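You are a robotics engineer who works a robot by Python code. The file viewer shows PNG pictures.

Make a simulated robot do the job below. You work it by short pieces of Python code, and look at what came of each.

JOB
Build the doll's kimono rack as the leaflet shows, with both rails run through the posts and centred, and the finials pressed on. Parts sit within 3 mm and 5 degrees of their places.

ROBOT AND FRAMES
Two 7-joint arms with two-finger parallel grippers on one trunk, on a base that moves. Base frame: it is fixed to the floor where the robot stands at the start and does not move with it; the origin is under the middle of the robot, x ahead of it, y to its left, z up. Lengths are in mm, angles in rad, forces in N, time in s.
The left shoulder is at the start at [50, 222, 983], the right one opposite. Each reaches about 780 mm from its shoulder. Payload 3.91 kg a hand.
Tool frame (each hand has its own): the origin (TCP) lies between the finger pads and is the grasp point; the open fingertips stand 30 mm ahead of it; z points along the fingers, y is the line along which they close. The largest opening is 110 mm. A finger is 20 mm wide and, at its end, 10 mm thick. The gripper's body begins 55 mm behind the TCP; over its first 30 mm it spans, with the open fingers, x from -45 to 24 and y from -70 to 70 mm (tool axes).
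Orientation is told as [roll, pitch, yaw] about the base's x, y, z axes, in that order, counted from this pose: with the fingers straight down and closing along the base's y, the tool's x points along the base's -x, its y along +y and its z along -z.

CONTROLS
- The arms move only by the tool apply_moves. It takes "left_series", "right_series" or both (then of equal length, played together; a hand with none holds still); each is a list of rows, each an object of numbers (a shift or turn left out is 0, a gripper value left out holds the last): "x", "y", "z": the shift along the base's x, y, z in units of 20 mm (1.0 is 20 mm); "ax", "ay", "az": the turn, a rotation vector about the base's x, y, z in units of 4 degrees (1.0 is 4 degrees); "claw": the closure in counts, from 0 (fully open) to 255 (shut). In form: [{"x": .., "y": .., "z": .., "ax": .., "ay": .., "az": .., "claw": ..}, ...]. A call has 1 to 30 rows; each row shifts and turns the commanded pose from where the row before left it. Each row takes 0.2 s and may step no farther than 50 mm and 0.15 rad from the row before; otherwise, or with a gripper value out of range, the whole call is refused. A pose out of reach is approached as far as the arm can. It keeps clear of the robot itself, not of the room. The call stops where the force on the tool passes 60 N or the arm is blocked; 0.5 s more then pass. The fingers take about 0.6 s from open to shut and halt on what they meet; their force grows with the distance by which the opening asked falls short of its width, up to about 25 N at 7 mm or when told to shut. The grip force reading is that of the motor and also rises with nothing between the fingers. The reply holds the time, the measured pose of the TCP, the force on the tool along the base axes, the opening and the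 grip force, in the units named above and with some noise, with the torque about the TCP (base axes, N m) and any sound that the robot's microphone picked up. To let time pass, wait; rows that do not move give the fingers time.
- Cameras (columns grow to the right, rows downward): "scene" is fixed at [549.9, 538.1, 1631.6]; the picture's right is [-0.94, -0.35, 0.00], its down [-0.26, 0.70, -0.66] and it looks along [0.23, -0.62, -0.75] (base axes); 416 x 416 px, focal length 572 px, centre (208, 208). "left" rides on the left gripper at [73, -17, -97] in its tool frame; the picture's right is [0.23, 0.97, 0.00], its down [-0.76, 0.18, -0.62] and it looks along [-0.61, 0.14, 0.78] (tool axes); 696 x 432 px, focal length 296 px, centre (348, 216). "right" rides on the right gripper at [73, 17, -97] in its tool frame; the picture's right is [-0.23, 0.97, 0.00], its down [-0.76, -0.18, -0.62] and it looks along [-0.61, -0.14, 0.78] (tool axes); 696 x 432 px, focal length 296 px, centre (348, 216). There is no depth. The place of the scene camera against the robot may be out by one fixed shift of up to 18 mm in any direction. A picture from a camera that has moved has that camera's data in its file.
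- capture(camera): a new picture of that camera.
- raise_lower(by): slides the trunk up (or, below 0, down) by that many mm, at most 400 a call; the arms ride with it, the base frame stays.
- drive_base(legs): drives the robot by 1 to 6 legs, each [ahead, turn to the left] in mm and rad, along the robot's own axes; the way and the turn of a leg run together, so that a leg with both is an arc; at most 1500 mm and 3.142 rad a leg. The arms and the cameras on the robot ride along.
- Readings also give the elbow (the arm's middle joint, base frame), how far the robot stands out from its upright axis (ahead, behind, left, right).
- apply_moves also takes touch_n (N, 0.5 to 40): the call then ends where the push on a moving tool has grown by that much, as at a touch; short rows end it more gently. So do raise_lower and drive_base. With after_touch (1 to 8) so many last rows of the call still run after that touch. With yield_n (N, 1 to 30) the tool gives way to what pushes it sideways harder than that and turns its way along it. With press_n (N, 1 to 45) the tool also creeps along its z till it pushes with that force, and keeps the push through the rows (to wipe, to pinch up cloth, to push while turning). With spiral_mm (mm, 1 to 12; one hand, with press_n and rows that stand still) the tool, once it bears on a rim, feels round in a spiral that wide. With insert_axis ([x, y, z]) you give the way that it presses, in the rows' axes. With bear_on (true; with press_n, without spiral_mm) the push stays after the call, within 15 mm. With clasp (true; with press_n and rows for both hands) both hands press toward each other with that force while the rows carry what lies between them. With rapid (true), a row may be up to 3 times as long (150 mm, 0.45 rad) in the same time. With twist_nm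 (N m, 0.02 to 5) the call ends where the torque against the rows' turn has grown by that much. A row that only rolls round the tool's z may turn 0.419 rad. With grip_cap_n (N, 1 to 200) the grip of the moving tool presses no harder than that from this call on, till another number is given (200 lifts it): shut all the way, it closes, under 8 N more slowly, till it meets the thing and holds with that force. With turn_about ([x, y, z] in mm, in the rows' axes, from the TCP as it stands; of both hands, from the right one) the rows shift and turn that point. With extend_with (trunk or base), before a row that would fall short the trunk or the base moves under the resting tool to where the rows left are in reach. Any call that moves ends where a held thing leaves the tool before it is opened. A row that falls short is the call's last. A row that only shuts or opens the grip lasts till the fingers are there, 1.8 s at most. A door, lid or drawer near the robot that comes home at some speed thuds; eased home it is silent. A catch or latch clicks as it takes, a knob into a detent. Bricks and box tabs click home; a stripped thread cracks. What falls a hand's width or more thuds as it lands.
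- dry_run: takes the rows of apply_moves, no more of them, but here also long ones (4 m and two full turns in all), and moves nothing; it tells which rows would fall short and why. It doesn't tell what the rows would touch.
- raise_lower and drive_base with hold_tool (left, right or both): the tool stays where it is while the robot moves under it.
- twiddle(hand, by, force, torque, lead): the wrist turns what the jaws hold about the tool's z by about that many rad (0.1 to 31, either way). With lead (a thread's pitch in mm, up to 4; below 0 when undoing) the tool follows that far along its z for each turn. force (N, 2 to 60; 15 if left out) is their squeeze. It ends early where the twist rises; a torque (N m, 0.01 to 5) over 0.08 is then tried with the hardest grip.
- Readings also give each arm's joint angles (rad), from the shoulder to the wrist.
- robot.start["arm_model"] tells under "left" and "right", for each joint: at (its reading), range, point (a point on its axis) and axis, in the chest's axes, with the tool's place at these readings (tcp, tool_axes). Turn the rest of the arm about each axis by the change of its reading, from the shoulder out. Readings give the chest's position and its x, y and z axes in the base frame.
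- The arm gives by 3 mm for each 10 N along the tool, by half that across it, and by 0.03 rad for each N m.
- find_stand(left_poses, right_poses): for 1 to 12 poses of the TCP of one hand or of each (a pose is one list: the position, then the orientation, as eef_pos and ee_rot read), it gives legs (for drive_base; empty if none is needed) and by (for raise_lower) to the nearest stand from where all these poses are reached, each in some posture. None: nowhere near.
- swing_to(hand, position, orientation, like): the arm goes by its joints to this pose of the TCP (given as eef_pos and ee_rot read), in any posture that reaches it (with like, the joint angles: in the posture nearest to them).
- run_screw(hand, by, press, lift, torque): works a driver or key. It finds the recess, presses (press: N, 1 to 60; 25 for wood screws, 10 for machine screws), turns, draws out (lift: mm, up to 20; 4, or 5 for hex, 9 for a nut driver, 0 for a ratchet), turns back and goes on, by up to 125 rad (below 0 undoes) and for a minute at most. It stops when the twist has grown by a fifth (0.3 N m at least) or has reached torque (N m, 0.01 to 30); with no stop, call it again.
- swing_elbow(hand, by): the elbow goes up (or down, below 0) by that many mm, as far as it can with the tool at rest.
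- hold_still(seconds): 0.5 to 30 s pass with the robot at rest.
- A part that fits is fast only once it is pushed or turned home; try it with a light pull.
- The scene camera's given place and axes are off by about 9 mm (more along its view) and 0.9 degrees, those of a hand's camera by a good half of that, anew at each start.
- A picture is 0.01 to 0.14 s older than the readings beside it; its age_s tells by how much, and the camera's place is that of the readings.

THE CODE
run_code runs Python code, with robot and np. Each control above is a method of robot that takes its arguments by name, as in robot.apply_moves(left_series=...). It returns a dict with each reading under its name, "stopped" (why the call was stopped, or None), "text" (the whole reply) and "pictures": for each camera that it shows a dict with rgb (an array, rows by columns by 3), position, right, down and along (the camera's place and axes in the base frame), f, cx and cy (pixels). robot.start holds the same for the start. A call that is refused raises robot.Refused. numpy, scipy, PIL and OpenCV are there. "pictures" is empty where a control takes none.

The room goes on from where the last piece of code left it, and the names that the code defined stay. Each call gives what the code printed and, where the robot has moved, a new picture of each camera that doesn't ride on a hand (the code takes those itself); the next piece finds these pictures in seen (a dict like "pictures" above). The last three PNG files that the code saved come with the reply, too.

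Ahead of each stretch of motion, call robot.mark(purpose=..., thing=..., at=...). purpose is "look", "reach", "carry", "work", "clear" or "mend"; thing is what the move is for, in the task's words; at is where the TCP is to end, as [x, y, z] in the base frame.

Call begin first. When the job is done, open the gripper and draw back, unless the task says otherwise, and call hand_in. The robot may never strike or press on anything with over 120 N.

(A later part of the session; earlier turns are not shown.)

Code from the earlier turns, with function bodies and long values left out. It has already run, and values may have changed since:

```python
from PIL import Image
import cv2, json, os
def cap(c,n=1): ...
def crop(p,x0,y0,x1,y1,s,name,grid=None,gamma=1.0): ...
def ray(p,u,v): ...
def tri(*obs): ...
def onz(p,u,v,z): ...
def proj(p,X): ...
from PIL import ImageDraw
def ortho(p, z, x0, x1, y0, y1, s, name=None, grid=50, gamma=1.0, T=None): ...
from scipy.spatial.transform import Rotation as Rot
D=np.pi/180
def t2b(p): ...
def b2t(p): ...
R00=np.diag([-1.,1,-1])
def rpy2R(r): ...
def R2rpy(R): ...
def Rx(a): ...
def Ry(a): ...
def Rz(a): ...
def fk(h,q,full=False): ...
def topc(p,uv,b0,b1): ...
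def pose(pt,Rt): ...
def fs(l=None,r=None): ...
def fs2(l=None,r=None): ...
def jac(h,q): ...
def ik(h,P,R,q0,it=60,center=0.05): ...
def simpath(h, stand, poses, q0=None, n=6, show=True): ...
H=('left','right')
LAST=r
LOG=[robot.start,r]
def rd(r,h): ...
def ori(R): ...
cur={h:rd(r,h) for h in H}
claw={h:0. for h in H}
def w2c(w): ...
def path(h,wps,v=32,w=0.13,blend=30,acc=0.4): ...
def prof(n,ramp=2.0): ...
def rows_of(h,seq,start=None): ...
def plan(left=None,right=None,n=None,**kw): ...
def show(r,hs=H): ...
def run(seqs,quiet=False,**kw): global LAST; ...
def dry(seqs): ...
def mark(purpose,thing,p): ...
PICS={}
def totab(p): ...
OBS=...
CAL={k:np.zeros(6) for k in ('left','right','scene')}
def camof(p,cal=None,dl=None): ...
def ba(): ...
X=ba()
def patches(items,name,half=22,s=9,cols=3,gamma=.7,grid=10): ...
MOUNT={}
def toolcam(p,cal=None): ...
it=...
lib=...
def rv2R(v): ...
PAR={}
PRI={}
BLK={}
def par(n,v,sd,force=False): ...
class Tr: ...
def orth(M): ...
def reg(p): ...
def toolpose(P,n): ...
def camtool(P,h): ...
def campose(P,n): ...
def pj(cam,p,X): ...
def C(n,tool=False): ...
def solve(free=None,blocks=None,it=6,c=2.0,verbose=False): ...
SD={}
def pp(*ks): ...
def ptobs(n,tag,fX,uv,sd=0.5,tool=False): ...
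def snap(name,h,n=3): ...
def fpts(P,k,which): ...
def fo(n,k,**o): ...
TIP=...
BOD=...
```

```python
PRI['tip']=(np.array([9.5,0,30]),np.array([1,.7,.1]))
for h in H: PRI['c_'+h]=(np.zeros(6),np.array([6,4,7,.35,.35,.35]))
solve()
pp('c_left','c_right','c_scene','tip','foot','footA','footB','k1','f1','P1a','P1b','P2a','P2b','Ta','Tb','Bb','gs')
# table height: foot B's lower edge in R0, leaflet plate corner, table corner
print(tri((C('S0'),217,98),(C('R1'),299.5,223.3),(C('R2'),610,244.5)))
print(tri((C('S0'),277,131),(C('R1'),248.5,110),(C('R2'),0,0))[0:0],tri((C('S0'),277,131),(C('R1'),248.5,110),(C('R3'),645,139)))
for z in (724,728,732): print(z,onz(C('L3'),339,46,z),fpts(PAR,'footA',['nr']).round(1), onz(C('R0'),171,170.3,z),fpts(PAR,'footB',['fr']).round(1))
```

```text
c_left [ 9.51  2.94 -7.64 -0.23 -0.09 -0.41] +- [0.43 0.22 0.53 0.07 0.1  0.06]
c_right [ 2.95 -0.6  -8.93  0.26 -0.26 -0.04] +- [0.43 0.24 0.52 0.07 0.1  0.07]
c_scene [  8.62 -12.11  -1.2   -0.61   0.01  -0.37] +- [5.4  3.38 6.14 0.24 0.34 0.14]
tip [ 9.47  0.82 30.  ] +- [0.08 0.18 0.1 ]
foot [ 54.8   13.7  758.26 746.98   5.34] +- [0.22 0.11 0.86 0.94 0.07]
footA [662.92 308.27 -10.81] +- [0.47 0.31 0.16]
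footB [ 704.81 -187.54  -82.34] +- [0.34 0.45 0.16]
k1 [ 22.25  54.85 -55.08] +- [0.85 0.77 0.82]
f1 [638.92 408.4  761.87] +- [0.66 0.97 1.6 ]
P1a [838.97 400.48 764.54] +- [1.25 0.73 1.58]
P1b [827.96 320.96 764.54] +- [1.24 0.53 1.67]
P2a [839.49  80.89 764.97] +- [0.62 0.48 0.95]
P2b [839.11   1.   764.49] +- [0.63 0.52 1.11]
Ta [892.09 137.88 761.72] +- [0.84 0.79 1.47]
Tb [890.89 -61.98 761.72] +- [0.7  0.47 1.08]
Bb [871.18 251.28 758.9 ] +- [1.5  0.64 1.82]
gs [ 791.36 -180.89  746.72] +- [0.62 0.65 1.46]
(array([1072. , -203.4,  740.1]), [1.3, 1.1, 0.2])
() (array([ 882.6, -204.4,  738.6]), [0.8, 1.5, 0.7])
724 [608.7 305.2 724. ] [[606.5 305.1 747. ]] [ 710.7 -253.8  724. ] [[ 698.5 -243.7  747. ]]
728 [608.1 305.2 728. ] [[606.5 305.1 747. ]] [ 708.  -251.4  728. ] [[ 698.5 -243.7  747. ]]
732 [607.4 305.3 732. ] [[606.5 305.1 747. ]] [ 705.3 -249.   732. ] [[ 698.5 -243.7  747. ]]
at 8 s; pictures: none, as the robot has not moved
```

```python
def offs(ns):
    o=[]
    for n in ns:
        p,R=toolpose(PAR,n);c=PICS[n]['cmd'];o.append(np.r_[p-c[0],Rot.from_matrix(R@c[1].T).as_rotvec()/D])
    return np.array(o)
for h,ns in(('left',['L1','L2','L3']),('right',['R1','R2','R3'])):
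    o=offs(ns);print(h,o.round(2));m=o[1:].mean(0);cur[h]=(cur[h][0]+m[:3],rv2R(m[3:])@cur[h][1])
def grip(left=None,right=None,n=1,**kw):
    return run({h:[(cur[h][0],cur[h][1],w2c(w))]*n for h,w in(('left',left),('right',right)) if w is not None},**kw)
mark('reach','the two feet',[662.9,308.3,772])
sq=plan(left=[([662.9,308.3,772],ori(Rz(-10.8)),44)],right=[([704.8,-187.5,772],ori(Rz(-82.3)),44)],v=12)
r=run(sq,quiet=True)
r=grip(0,0)
L4=snap('L4','left');R4=snap('R4','right')
crop(L4,200,20,500,300,4,'a.png',gamma=.6,grid=20);crop(R4,200,20,500,300,4,'b.png',gamma=.6,grid=20)
```

```text
left [[-0.24 -0.23  0.6   0.04  0.04 -0.04]
 [-0.84  0.14  1.42 -0.09 -0.07 -0.18]
 [-0.83 -0.19  0.91  0.07 -0.11  0.05]]
right [[ 0.63  0.1  -0.01  0.04  0.02  0.03]
 [ 0.7  -0.34  0.98 -0.03  0.19  0.03]
 [-0.02  0.62 -0.23 -0.    0.09  0.12]]
t 10.6 stopped: None
 l p [663.  309.4 772.1] dp [0.1 1.1 0.1] dR [ 0.12  0.03 -0.17] F [0.2 1.2 0.5] M [0.02 0.04 0.03] w 27.3 f 25.1 q [ 1.63  0.98 -1.71  2.42 -1.62  1.49 -1.9 ] el [605. 590. 988.]
 r p [ 704.9 -188.7  770.9] dp [ 0.1 -1.2 -1.1] dR [ 0.19 -0.15  0.05] F [-0.6  1.  -0.3] M [-0.01 -0.02  0.  ] w 27.3 f 25.3 q [ 1.8   1.4  -1.89  2.22 -1.6   1.47 -0.9 ] el [ 495. -382.  990.]
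 chest z 980.2 ["left joints allow a turn about the tool's z of: [1.047, -4.887]", "right joints allow a turn about the tool's z of: [3.84, -2.094]"]
at 11 s; pictures: scene, a.png, b.png
```

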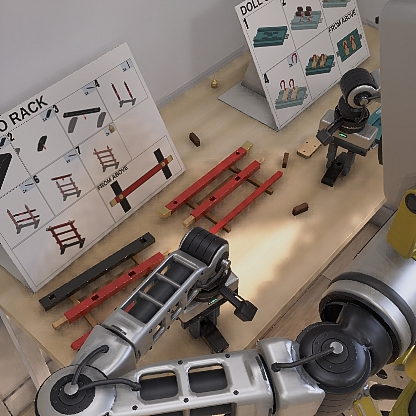

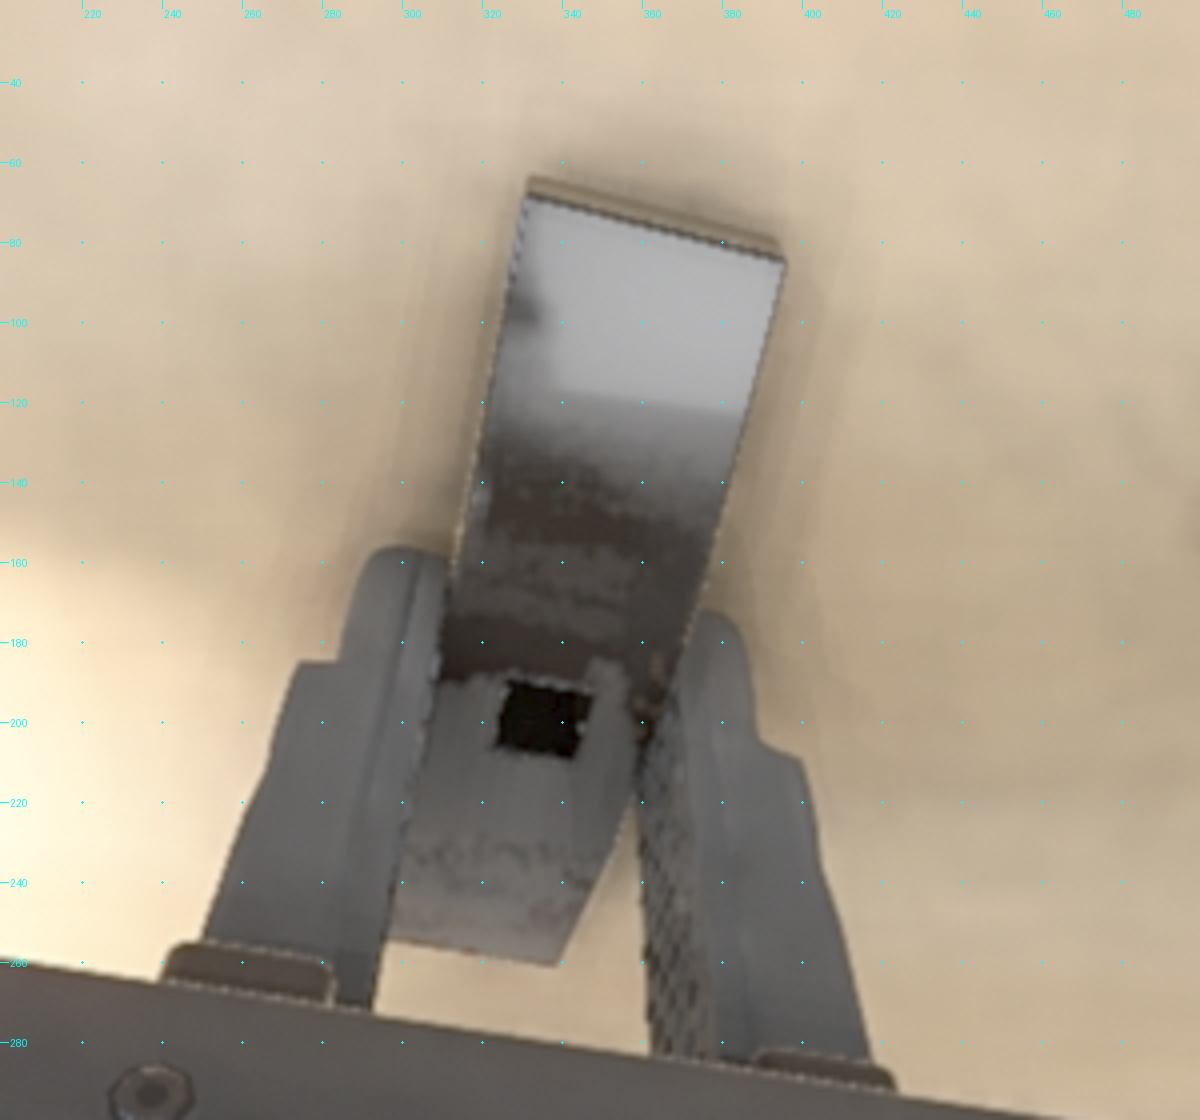

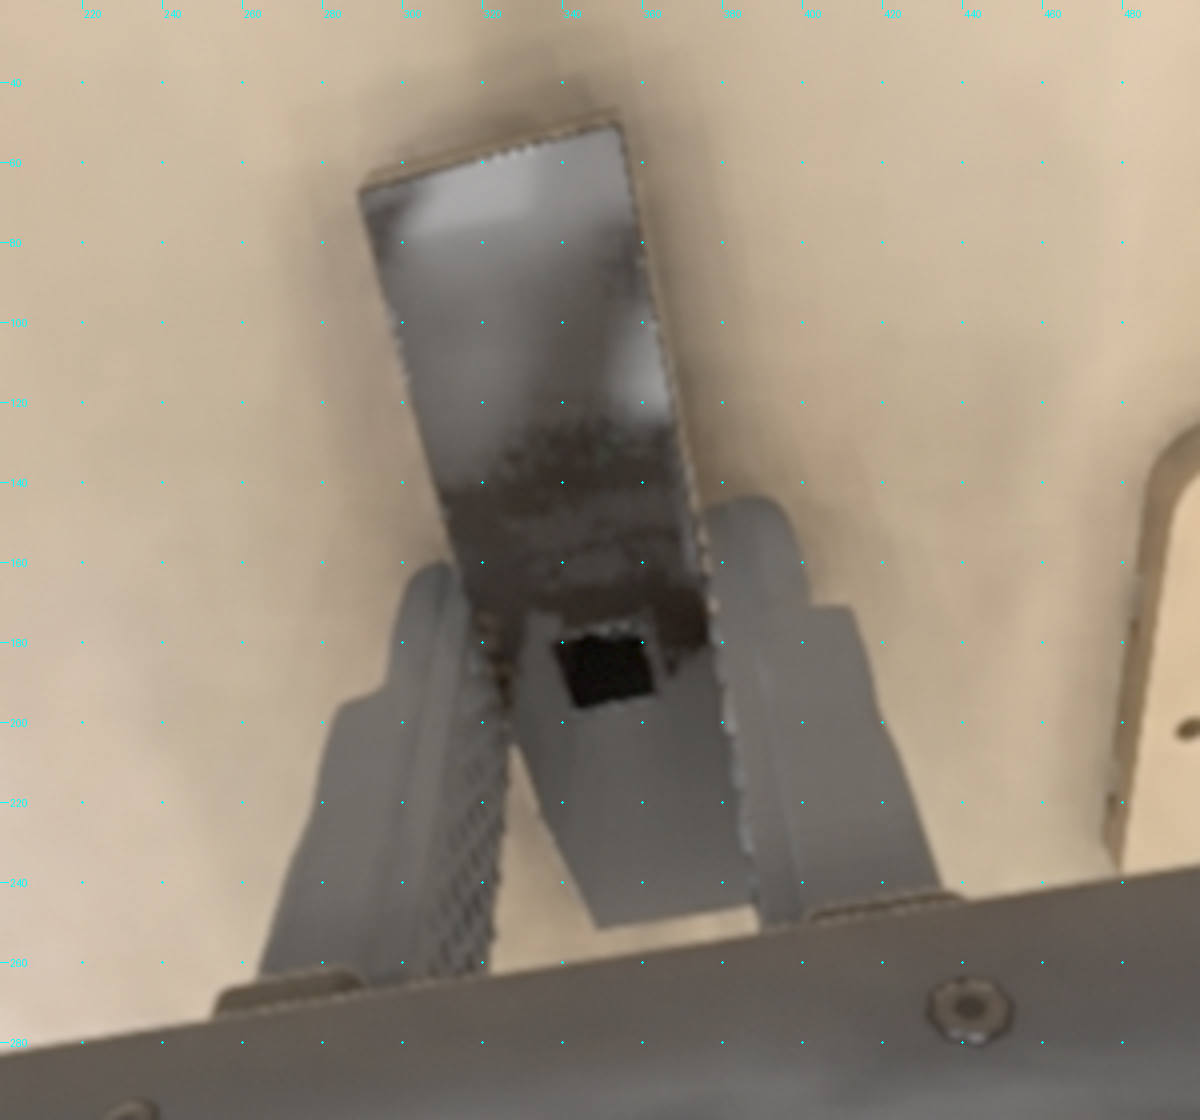

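```python
par('footA_h',[0,0,0],[5,.3,1]);par('footB_h',[0,0,0],[5,.3,1]);par('tablez',738,5)
def fo_h(n,k,bottom=None,**o):
    p=PICS[n]
    def f(P,which):
        o_,R=toolpose(P,n);Rt=R@R00;yaw=np.arctan2(Rt[1,0],Rt[0,0])/D;x,y,a=P[k]
        c=o_+R@np.array([x,y,(o_[2]-P['foot'][2])]);Q={'foot':P['foot'],k:[c[0],c[1],yaw+a]}
        return fpts(Q,k,which)
    ptobs(n,k,lambda P:f(P,list(o)),list(o.values()))
    if bottom: ptobs(n,k+'b',lambda P:f(P,list(bottom))*[1,1,0]+[0,0,P['tablez'][0]],list(bottom.values()),sd=.7)
fo_h('L4','footA_h',bottom=dict(nr=(331.7,63),nl=(393.5,78.7)),nr=(330.3,68),nl=(396.3,84.5),fl=(338.3,261.3),hnr=(326,189),hnl=(348,192.5),hfr=(323.3,206.5),hfl=(343.5,209.3))
fo_h('R4','footB_h',nr=(288.7,66.8),nl=(354.7,50),fr=(348.5,252),hnr=(337.3,180.3),hnl=(360,177),hfr=(343.3,197),hfl=(363.7,192.5))
solve();pp('footA_h','footB_h','foot','tablez','c_left','c_right','footA','footB')
print(BLK['L4:footA_h'](PAR).round(1),BLK['R4:footB_h'](PAR).round(1))
print(offs(['L4','R4']).round(2))
```

```text
footA_h [-0.43  0.06  0.09] +- [0.46 0.14 0.16]
footB_h [-0.41  0.09 -0.2 ] +- [0.42 0.14 0.16]
foot [ 54.82  13.72 758.42 747.06   5.27] +- [0.21 0.09 0.73 0.8  0.05]
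tablez [738.04] +- [1.25]
c_left [ 9.55  2.93 -7.64 -0.23 -0.1  -0.41] +- [0.41 0.22 0.51 0.07 0.09 0.06]
c_right [ 3.05 -0.59 -8.96  0.27 -0.29 -0.05] +- [0.42 0.23 0.51 0.07 0.1  0.07]
footA [662.89 308.26 -10.8 ] +- [0.45 0.31 0.16]
footB [ 704.83 -187.56  -82.34] +- [0.34 0.42 0.16]
[[ 1.1 -0.1]
 [-1.   0.4]
 [ 1.  -0.6]
 [ 1.2 -0.9]
 [ 0.2  0.5]
 [-1.4 -1.4]
 [-0.6  0.7]] [[-0.4  0.1]
 [ 0.2 -0.5]
 [-0.1  0.8]
 [ 1.  -0.7]
 [-0.7 -2.7]
 [-0.6  1.4]
 [ 0.4  2.6]]
[[ 0.04  0.13 -0.5   0.12  0.03 -0.16]
 [-0.07 -1.03 -0.47  0.19 -0.16  0.03]]
at 11 s; pictures: none, as the robot has not moved
```

```python
def seq_from(h,start,c,wps,n=None,**kw):
    s0,c0=cur[h],claw[h];cur[h]=start;claw[h]=c
    try: return plan(**{h:wps},n=n,**kw)[h]
    finally: cur[h]=s0;claw[h]=c0
def then(h,s,wps,n=None,**kw): return s+seq_from(h,(s[-1][0],s[-1][1]),s[-1][2],wps,n=n,**kw)
def hold(s,n,w=None): return s+[(s[-1][0],s[-1][1],s[-1][2] if w is None else w2c(w))]*n
def pad(a,b):
    n=max(len(a),len(b));return hold(a,n-len(a)),hold(b,n-len(b))
sl=plan(left=[([664,307,781],None),([677.6,290,781],ori(Rz(0))),([677.6,290,771.7],None)],v=9,blend=5)['left']
sl=hold(sl,1);sl=hold(sl,2,46)
sl=then('left',sl,[([679,290,810],None,50),([712,298,875],ori(Rz(0)),56)],v=25,blend=20)
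sr=plan(right=[([704,-183,806],None),([677.6,85,806],ori(Rz(0))),([677.6,90,777],ori(Rz(0.2)))],blend=20)['right']
sl,sr=pad(sl,sr);sq=dict(left=sl,right=sr);dry(sq)
mark('carry','the two feet',[677.6,90,777])
r=run(sq)
L5=snap('L5','left');R5=snap('R5','right')
crop(L5,0,0,696,432,2,'a.png',gamma=.8);crop(R5,0,0,696,432,2,'b.png',gamma=.8)
```

```text
17 rows; dry: every row is in reach
t 12.4 stopped: stopped in row 7 (right hand): the held thing left the tool; the commanded pose is now the measured one
 l p [677.8 289.9 776.6] dp [-34.2  -8.1 -98.4] dR [0.11 0.11 0.03] F [ 0.5  0.3 -0.2] M [-0.01  0.04  0.  ] w 27.3 f 24.9 q [ 1.62  0.89 -1.69  2.35 -1.6   1.5  -1.69] el [627. 571. 990.]
 r p [ 696.  -113.5  806.9] dp [  18.4 -203.5   29.9] dR [  0.     0.   -60.68] F [-0.   0.1 -0.5] M [-0.    0.01 -0.02] w 0.1 f 18.5 q [ 1.81  1.19 -1.77  2.31 -1.49  1.52 -0.98] el [ 550. -360. 1005.]
 chest z 980.2 ["left joints allow a turn about the tool's z of: [1.222, -4.712]", "right joints allow a turn about the tool's z of: [3.84, -1.92]", 'stopped in row 7 (right hand): the held thing left the tool; the commanded pose is now the measured one']
at 12 s; pictures: scene, a.png, b.png
```

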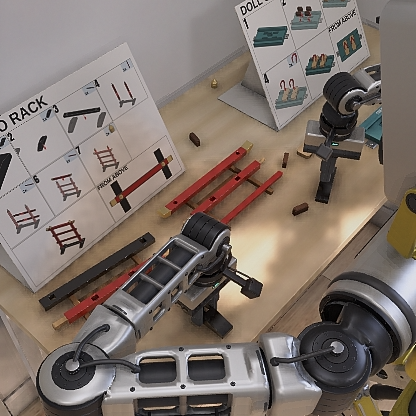

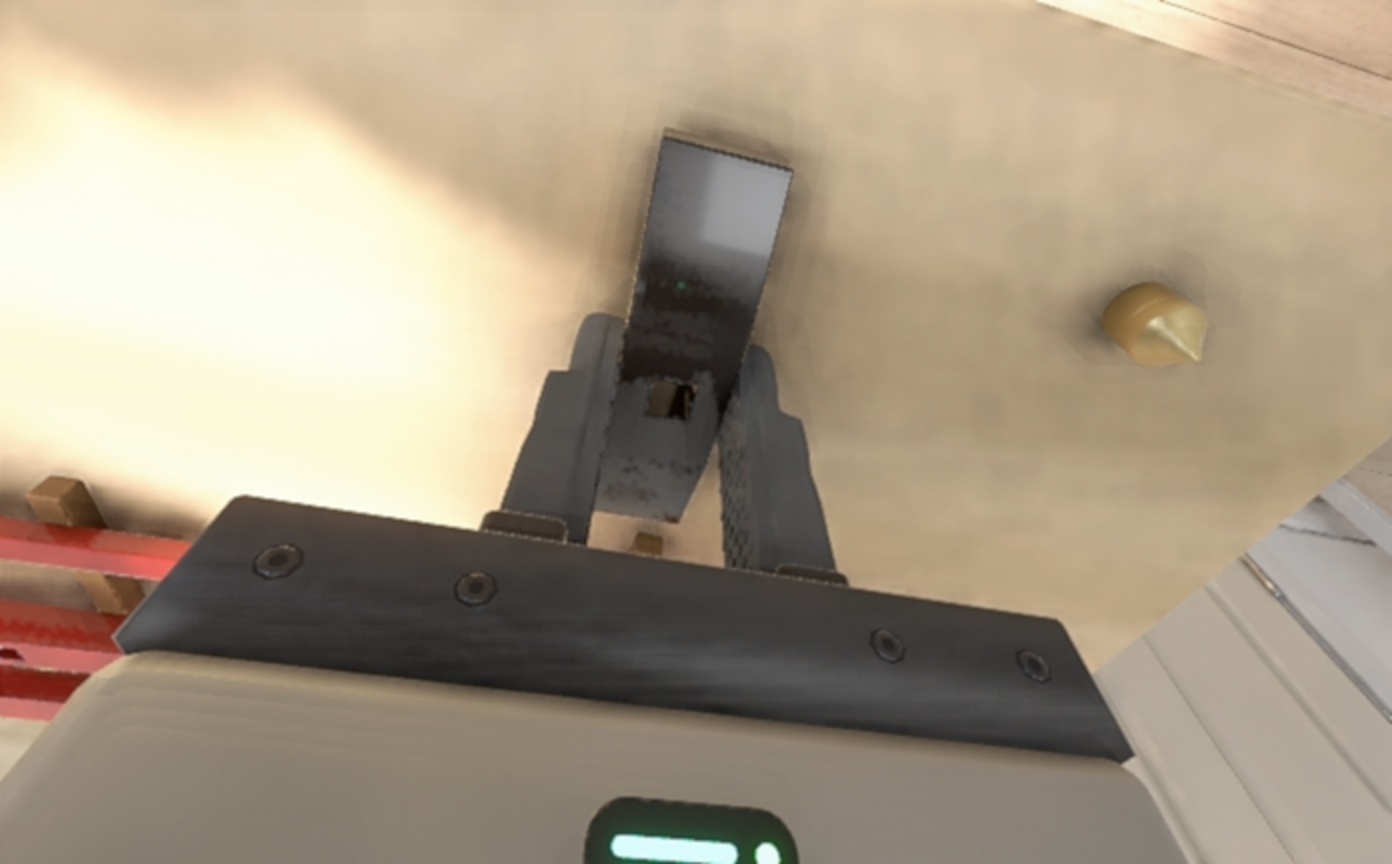

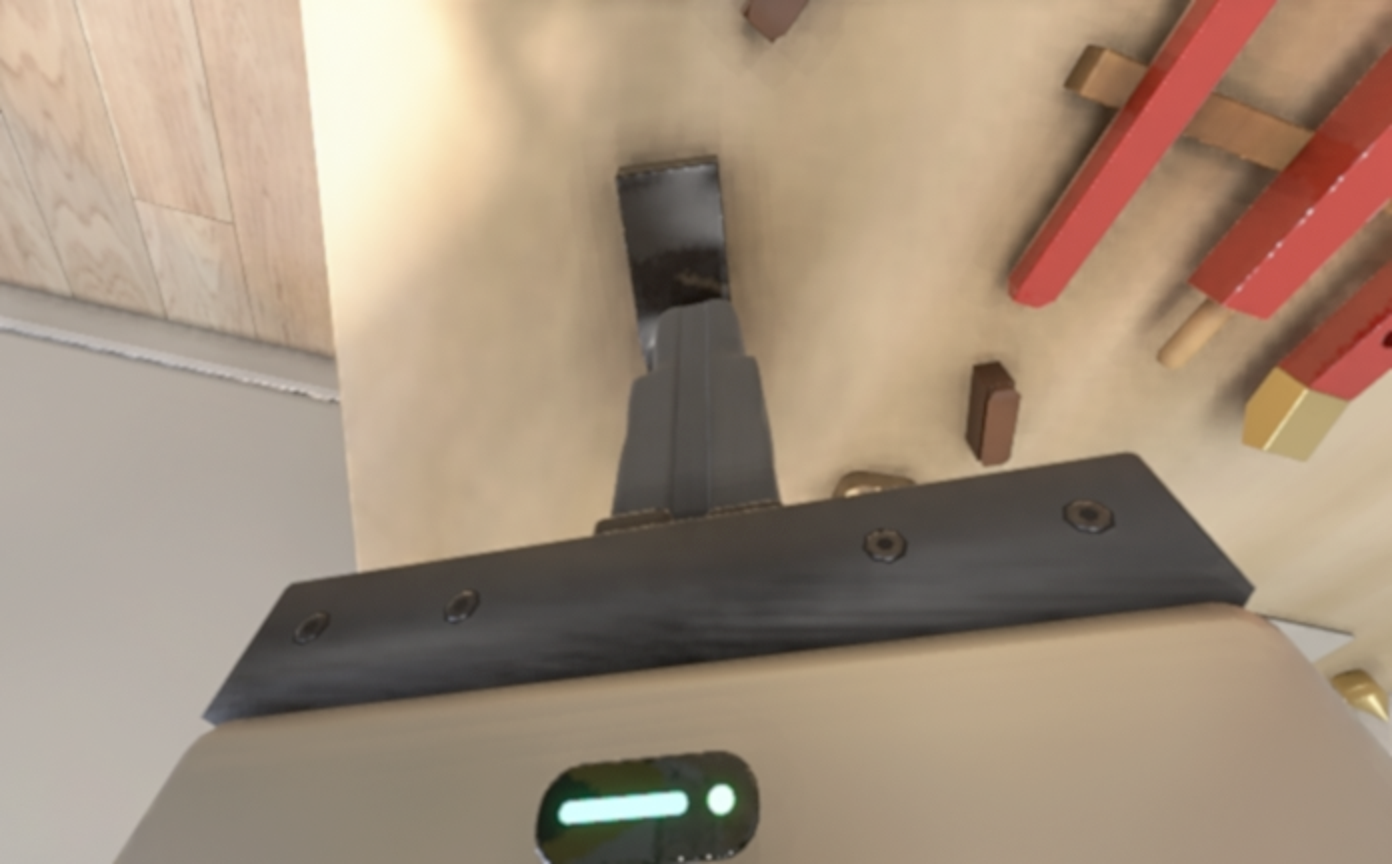

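```python
for s in sr[:9]: print(s[0].round(1),s[2])
print(r['text'])
claw['left']=255.;claw['right']=255.
S1=snap('S1','scene',4)
crop(S1,280,120,380,230,9,'a.png',grid=20,gamma=.7)
crop(L5,200,20,500,300,4,'b.png',gamma=.6,grid=20)
ortho(C('R5'),747,620,860,-220,0,5,'c.png',grid=10,gamma=.7);
```

```text
[ 704.6 -186.4  780.6] 255.0
[ 704.  -181.9  796.9] 255.0
[ 702.2 -164.6  806. ] 255.0
[ 699.9 -141.6  806. ] 255.0
[ 697.7 -118.6  806. ] 255.0
[695.4 -95.6 806. ] 255.0
[693.1 -72.6 806. ] 255.0
[690.9 -49.6 806. ] 255.0
[688.6 -26.6 806. ] 255.0
t: 12.4
left_eef_pos: [736.9, 22.6, 776.6]
left_ee_rot: [0.002, 0.002, -0.373]
left_force: [0.6, 0.1, -0.2]
left_wrist_torque: [0.0, 0.04, 0.0]
left_gripper_width: 27.3
left_finger_force: 24.9
left_joint angles: [1.625, 0.892, -1.688, 2.349, -1.599, 1.497, -1.686]
left_elbow: [792.1, 302.4, 989.5]
right_eef_pos: [606.6, -359.6, 806.9]
right_ee_rot: [0.0, 0.0, -1.429]
right_force: [0.0, 0.1, -0.5]
right_wrist_torque: [0.0, 0.01, -0.02]
right_gripper_width: 0.1
right_finger_force: 18.5
right_joint angles: [1.81, 1.192, -1.773, 2.307, -1.491, 1.525, -0.981]
right_elbow: [380.6, -536.1, 1005.0]
left joints allow a turn about the tool's z of: [1.222, -4.712]
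right joints allow a turn about the tool's z of: [3.84, -1.92]
trunk travel left (down, up): [-223.0, 260.0]
robot x, y, heading: [392.5, -17.6, -0.372]
stands out: [384.0, 293.0, 503.0, 553.0]
chest position: [396.1, -17.0, 980.2]
chest axes: [[0.9314, -0.364, -0.0003], [0.364, 0.9314, -0.0005], [0.0005, 0.0004, 1.0]]
stopped in row 7 (right hand): the held thing left the tool; the commanded pose is now the measured one
at 12 s; pictures: a.png, b.png, c.png
```

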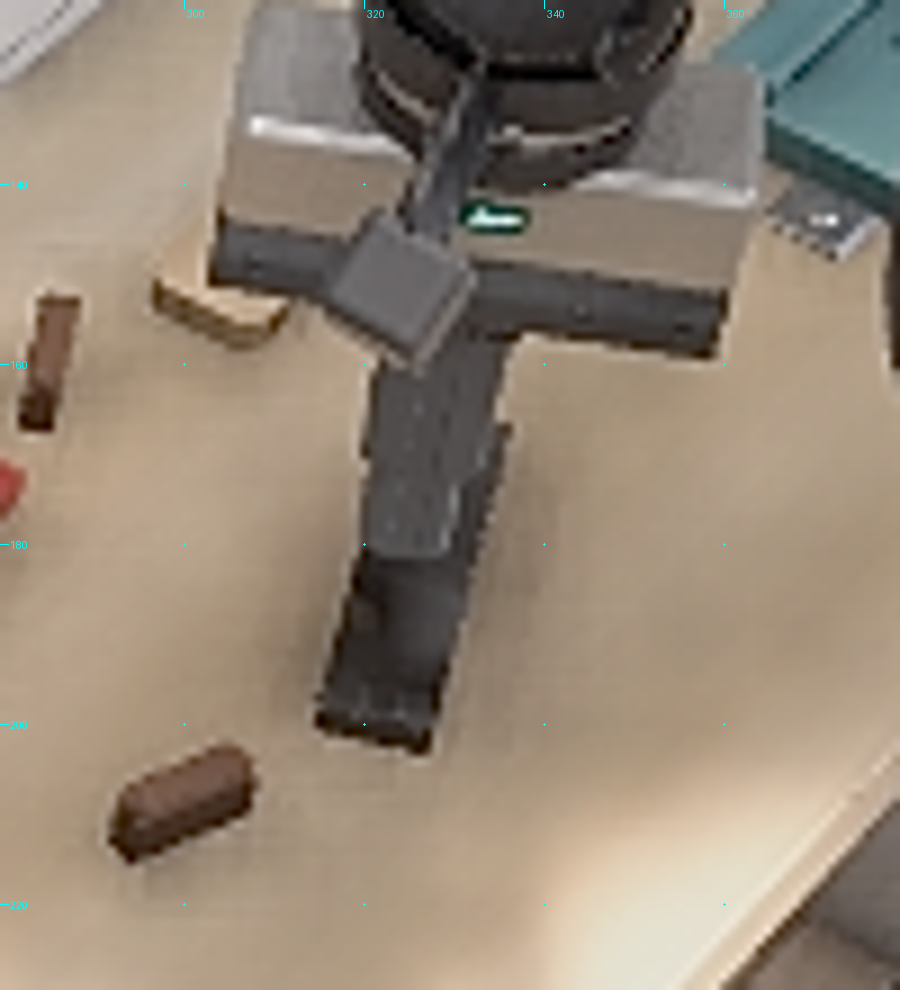

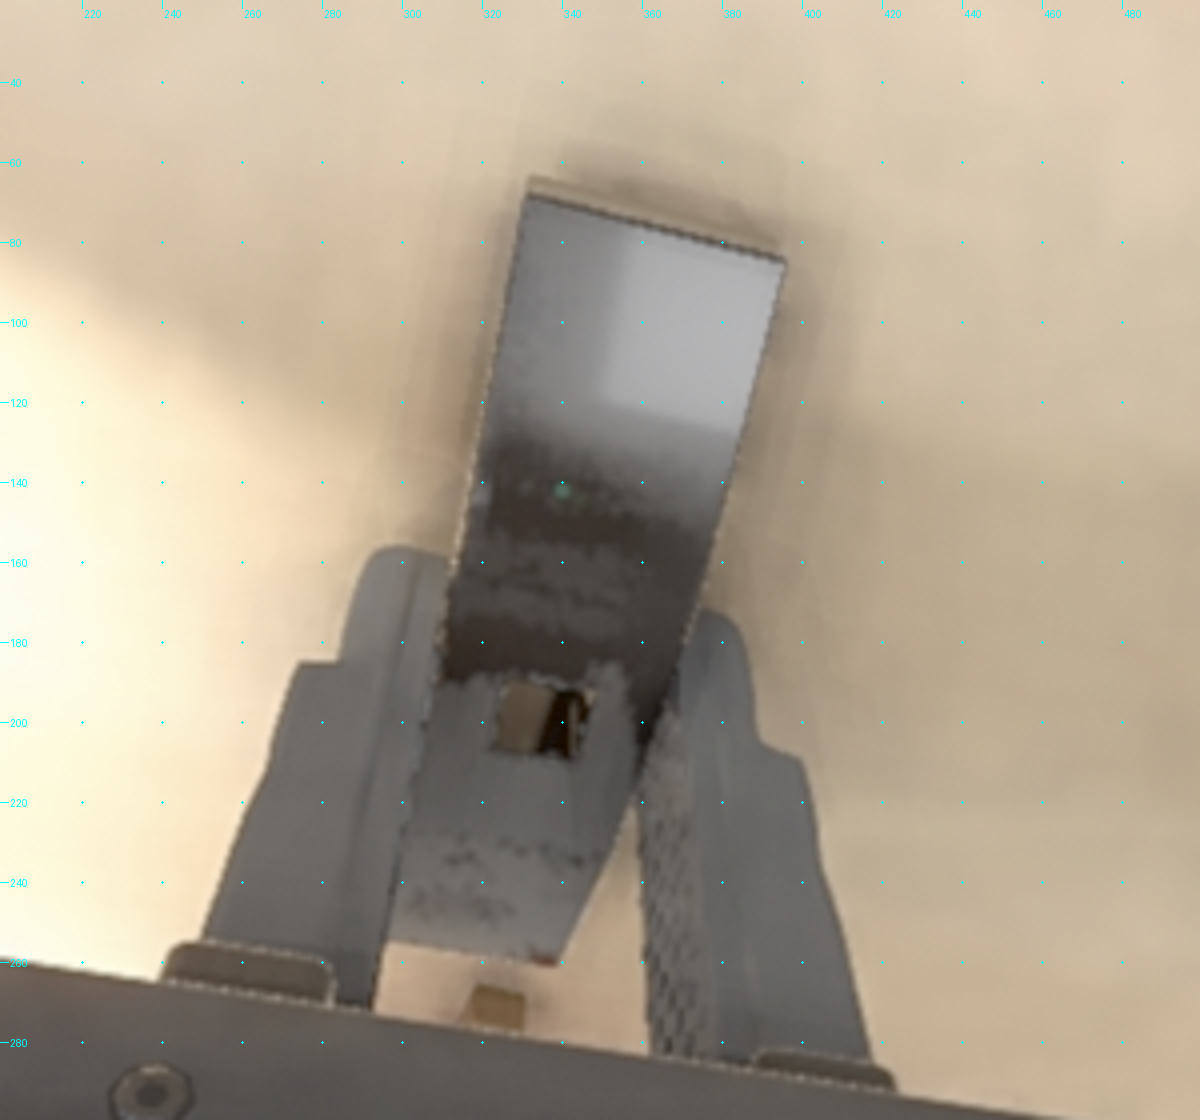

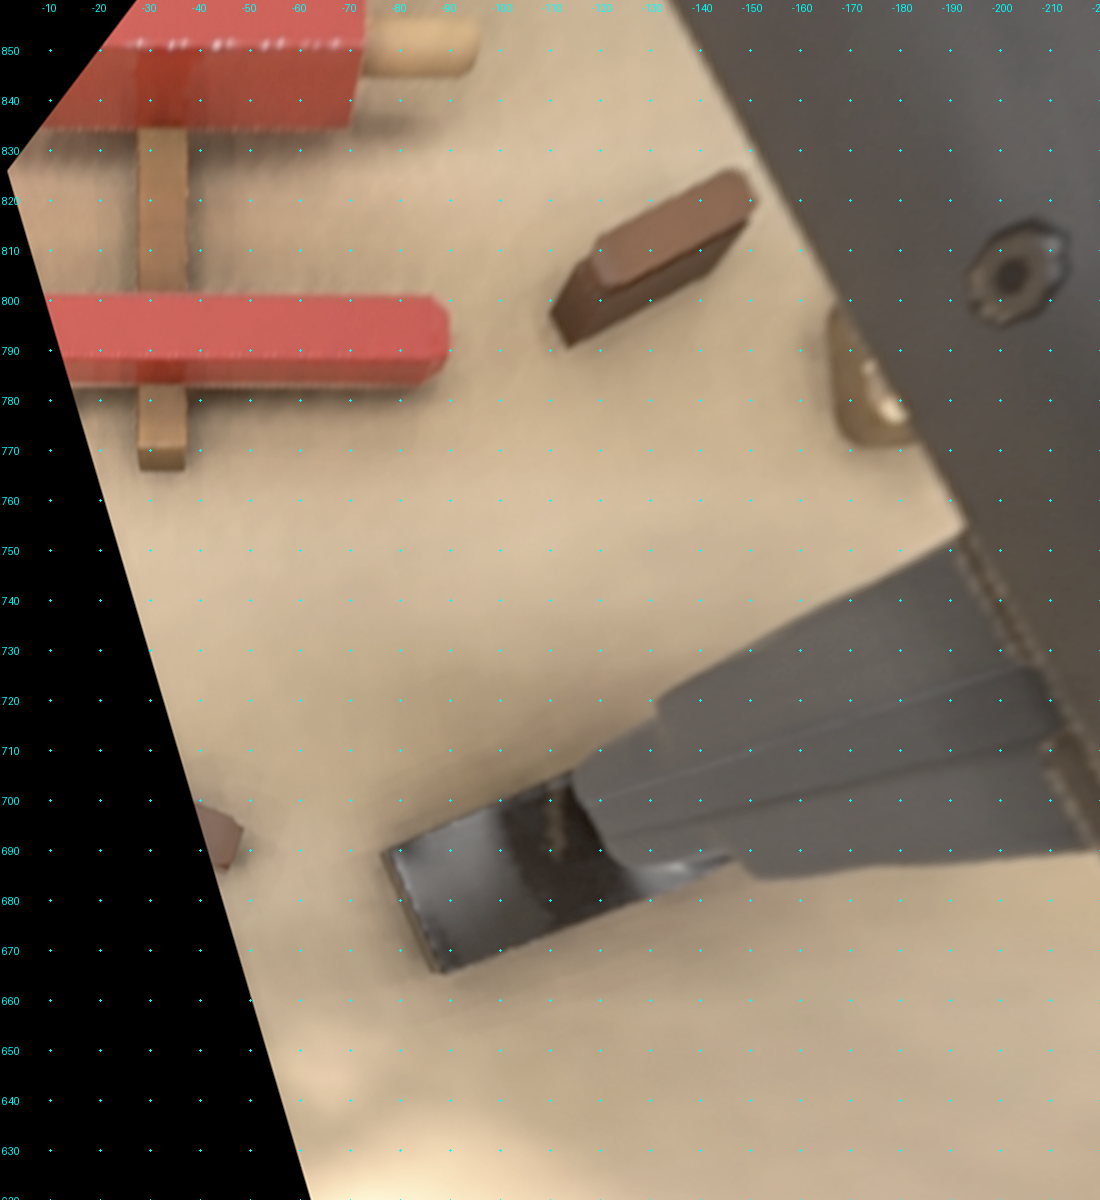

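```python
import re
def run(seqs,quiet=False,**kw):
    global LAST
    n=len(next(iter(seqs.values())));k=0
    nch=int(np.ceil(n/30));m=int(np.ceil(n/nch))
    while k<n:
        a={h+'_series':rows_of(h,s[k:k+m]) for h,s in seqs.items()}
        r=robot.apply_moves(**a,**kw);LAST=r;LOG.append(r);j=-1
        if r['stopped']:
            mm=re.search(r'row (\d+)',r['stopped']);j=int(mm.group(1))-1 if mm else -1
        for h,s in seqs.items():
            e=s[k:k+m][j];cur[h]=(e[0],e[1]);claw[h]=e[2]
        k+=m
        if r['stopped']: break
    if not quiet or r['stopped']: show(r,tuple(seqs))
    if r['stopped']:
        for h in seqs: cur[h]=rd(r,h)
    return r
def sync(n): cur[PICS[n]['h']]=toolpose(PAR,n)
sync('L5');sync('R5');print(cur['left'][0],cur['right'][0])
sl=plan(left=[([677.6,290,771.6],ori(Rz(0)))],n=2)['left'];sl=hold(sl,1);sl=hold(sl,2,46)
sr=plan(right=[([698,-131,802],ori(Rz(-67)),56)],n=4)['right'];sl,sr=pad(sl,sr)
mark('carry','the first foot',[677.6,290,771.6])
r=run(dict(left=sl,right=sr))
L6=snap('L6','left');R6=snap('R6','right')
crop(L6,260,40,440,280,4.5,'a.png',gamma=.6,grid=10);crop(R6,270,20,440,250,5,'b.png',gamma=.6,grid=10)
```

```text
[677.298 290.178 776.411] [ 696.352 -113.053  806.705]
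t 13.7 stopped: None
 l p [676.9 288.7 772.2] dp [-0.7 -1.3  0.6] dR [0.11 0.11 0.03] F [0.6 0.6 0.1] M [ 0.01 -0.02  0.03] w 46.5 f 0.0 q [ 1.62  0.89 -1.7   2.35 -1.61  1.49 -1.69] el [626. 570. 987.]
 r p [ 698.9 -130.8  801.7] dp [ 0.9  0.2 -0.3] dR [ 0.17 -0.11 -0.06] F [-0.2 -0.4  0.8] M [-0.   -0.02  0.  ] w 56.2 f 0.0 q [ 1.8   1.25 -1.78  2.29 -1.51  1.53 -0.94] el [ 534. -369. 1002.]
 chest z 980.2 ["left joints allow a turn about the tool's z of: [1.222, -4.712]", "right joints allow a turn about the tool's z of: [3.84, -1.92]"]
at 14 s; pictures: scene, a.png, b.png
```

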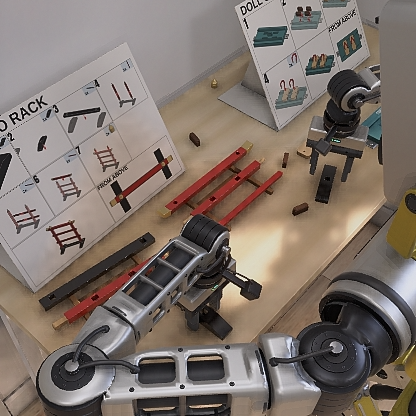

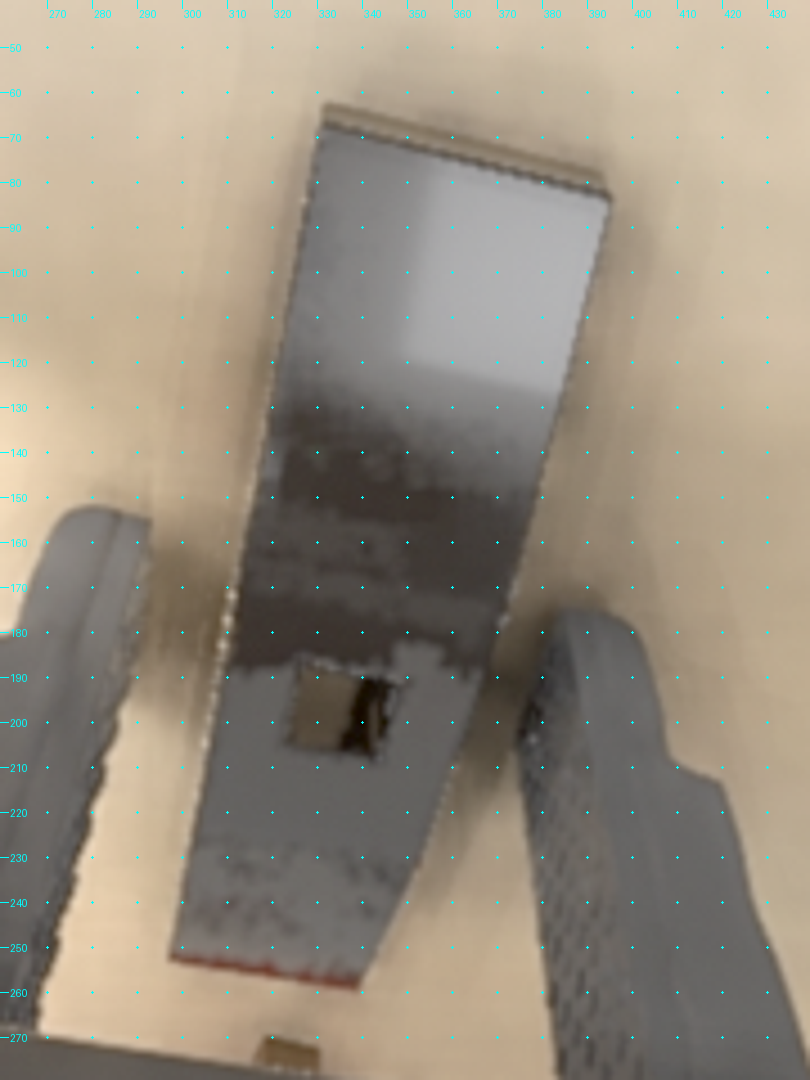

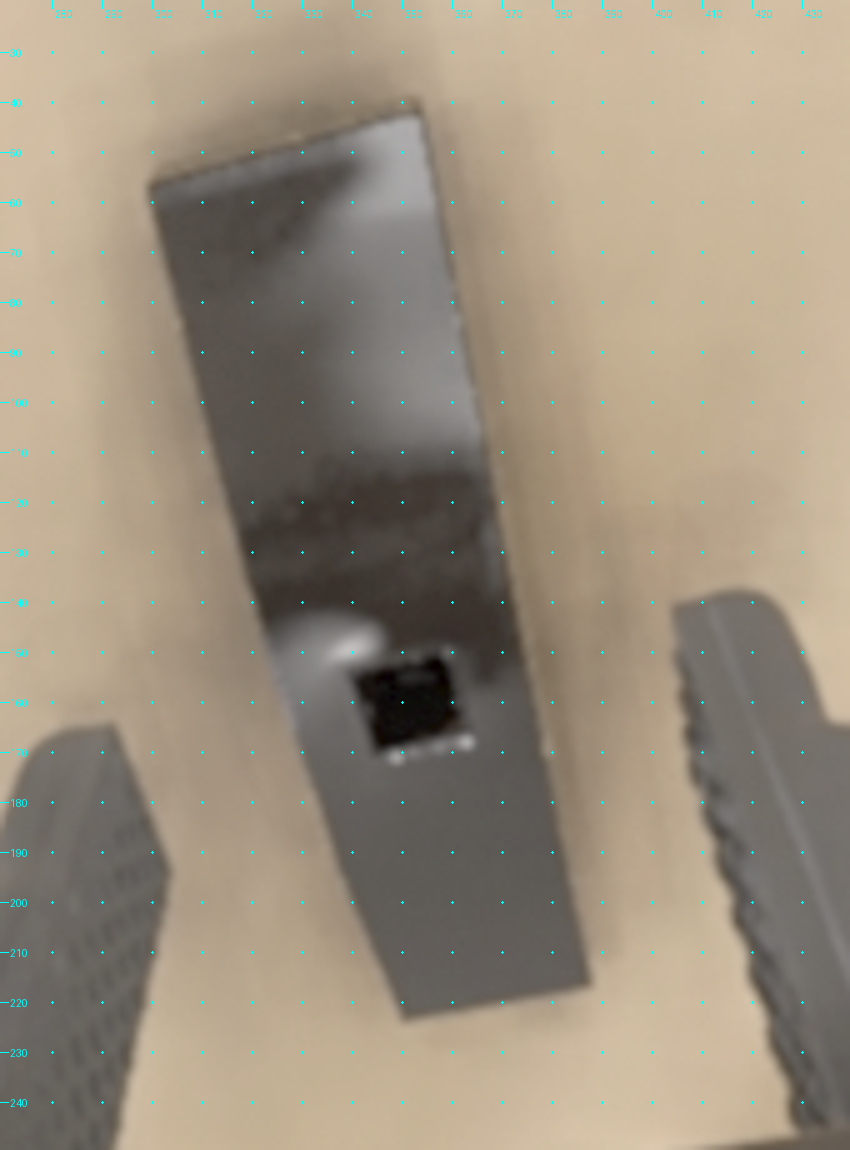

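```python
par('footA2',[678,290,0],20);par('footB2',[698,-133,-67],20)
fo('L6','footA2',nr=(330.5,66.5),nl=(395.7,83),fr=(297,252.8),fl=(339,259.5))
fo('R6','footB2',nr=(298.8,56.3),nl=(353.8,41.5),fr=(350.2,224),fl=(388.2,216.7),hnr=(339.3,154.3),hfr=(344.2,170.5))
solve();pp('footA2','footB2','d_L6','d_R6');print(BLK['L6:footA2'](PAR).round(1),BLK['R6:footB2'](PAR).round(1))
print(offs(['L6','R6']).round(2))
sync('L6');sync('R6')
u,v,a=PAR['footB2']
sr=plan(right=[([u,v,770.3],ori(Rz(a)),44)],v=12)['right']
sl=plan(left=[([679,290,810],None,50),([712,298,875],ori(Rz(0)),56)],v=28,blend=20)['left'];sl,sr=pad(sl,sr)
mark('mend','the second foot',[u,v,770.3])
r=run(dict(left=sl,right=sr),quiet=True)
r=grip(right=0)
R7=snap('R7','right');crop(R7,260,30,440,270,4.5,'a.png',gamma=.6,grid=10)
```

```text
footA2 [677.43 289.54   0.31] +- [0.64 0.48 0.16]
footB2 [ 699.76 -132.47  -66.74] +- [0.48 0.61 0.18]
d_L6 [ 0.    0.   -0.06 -0.   -0.   -0.  ] +- [0.45 0.45 0.34 0.05 0.05 0.05]
d_R6 [-0.   -0.   -0.02 -0.    0.   -0.  ] +- [0.45 0.45 0.34 0.05 0.05 0.05]
[[ 0.5  0. ]
 [-0.6 -0. ]
 [-0.7 -0. ]
 [ 0.7 -0. ]] [[-0.5  0.4]
 [-0.3 -0.1]
 [-0.8 -0.2]
 [-0.3  0.7]
 [ 1.5 -0.4]
 [ 0.8 -0.3]]
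[[-0.25 -0.64  0.95  0.15  0.09 -0.  ]
 [ 0.8   0.19 -1.12  0.15 -0.05 -0.04]]
t 16.2 stopped: None
 r p [ 699.1 -132.   770.5] dp [-0.7  0.4  0.2] dR [0.08 0.1  0.19] F [ 1.  -0.6  0.6] M [ 0.01 -0.02  0.02] w 27.5 f 24.7 q [ 1.72  1.25 -1.82  2.29 -1.6   1.46 -0.95] el [ 537. -366.  995.]
 chest z 979.7 ["right joints allow a turn about the tool's z of: [3.84, -1.92]"]
at 16 s; pictures: scene, a.png
```

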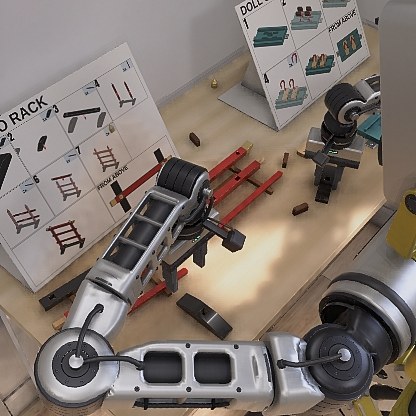

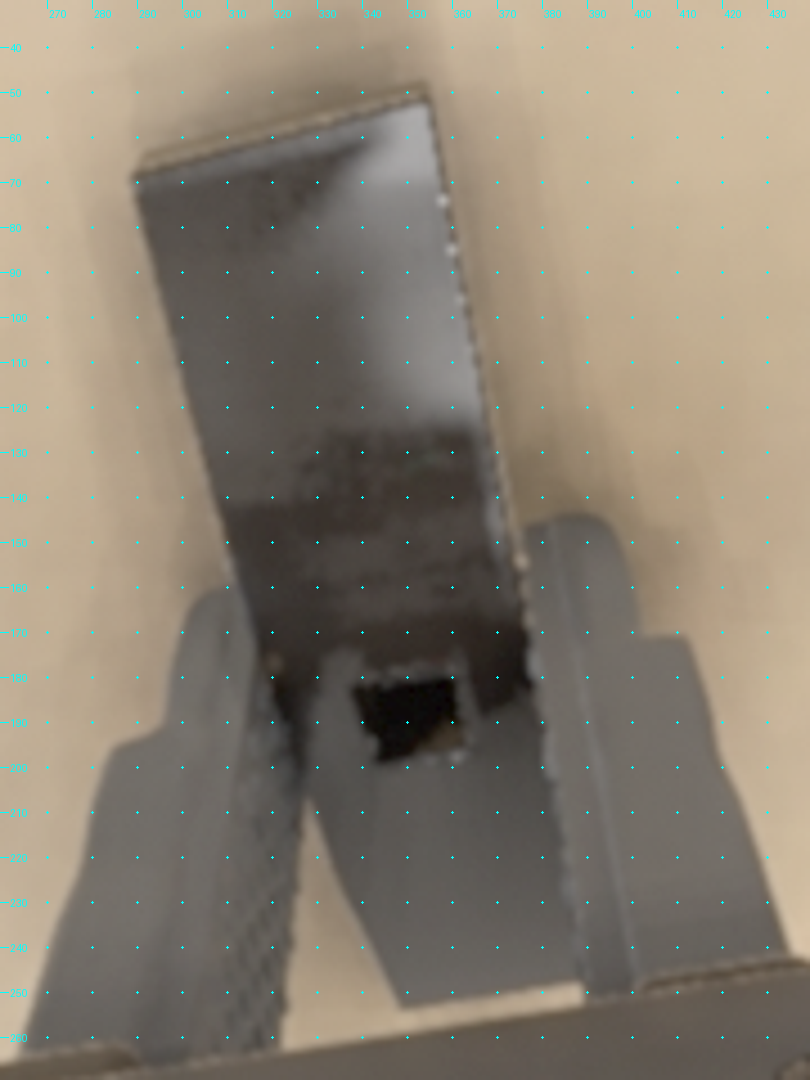

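```python
par('footB_h2',[0,0,0],[5,.3,1])
fo_h('R7','footB_h2',nr=(288.5,68.7),nl=(355,51.2),fr=(348.2,253.7),hnr=(337,181.7),hfr=(342.8,199))
solve();pp('footB_h2');print(offs(['R7']).round(2))
x=PAR['footB_h2'][0]
sq=plan(right=[([698.5,-128,798],None),([677.4+x,70,798],ori(Rz(0))),([677.4+x,89.5,790],None),([677.4+x,89.5,774],None)],v=24,w=0.11,blend=14)
mark('carry','the second foot',[677.4+x,89.5,774])
r=run(sq)
L8=snap('L8','left');R8=snap('R8','right')
crop(L8,0,0,696,432,2,'a.png',gamma=.7);crop(R8,0,0,696,432,2,'b.png',gamma=.7)
```

```text
footB_h2 [-0.77 -0.08 -0.28] +- [0.41 0.15 0.17]
[[-1.    0.48  0.39  0.08  0.07  0.25]]
t 19.9 stopped: None
 r p [677.5  90.4 774.8] dp [0.9 0.9 0.8] dR [ 0.29 -0.23  0.03] F [ 0.9 -0.3 -0.2] M [0. 0. 0.] w 27.5 f 24.7 q [ 1.69  0.42 -1.74  2.16 -1.55  1.4  -1.41] el [ 703. -195. 1012.]
 chest z 980.9 ["right joints allow a turn about the tool's z of: [4.363, -1.571]"]
at 20 s; pictures: scene, a.png, b.png
```

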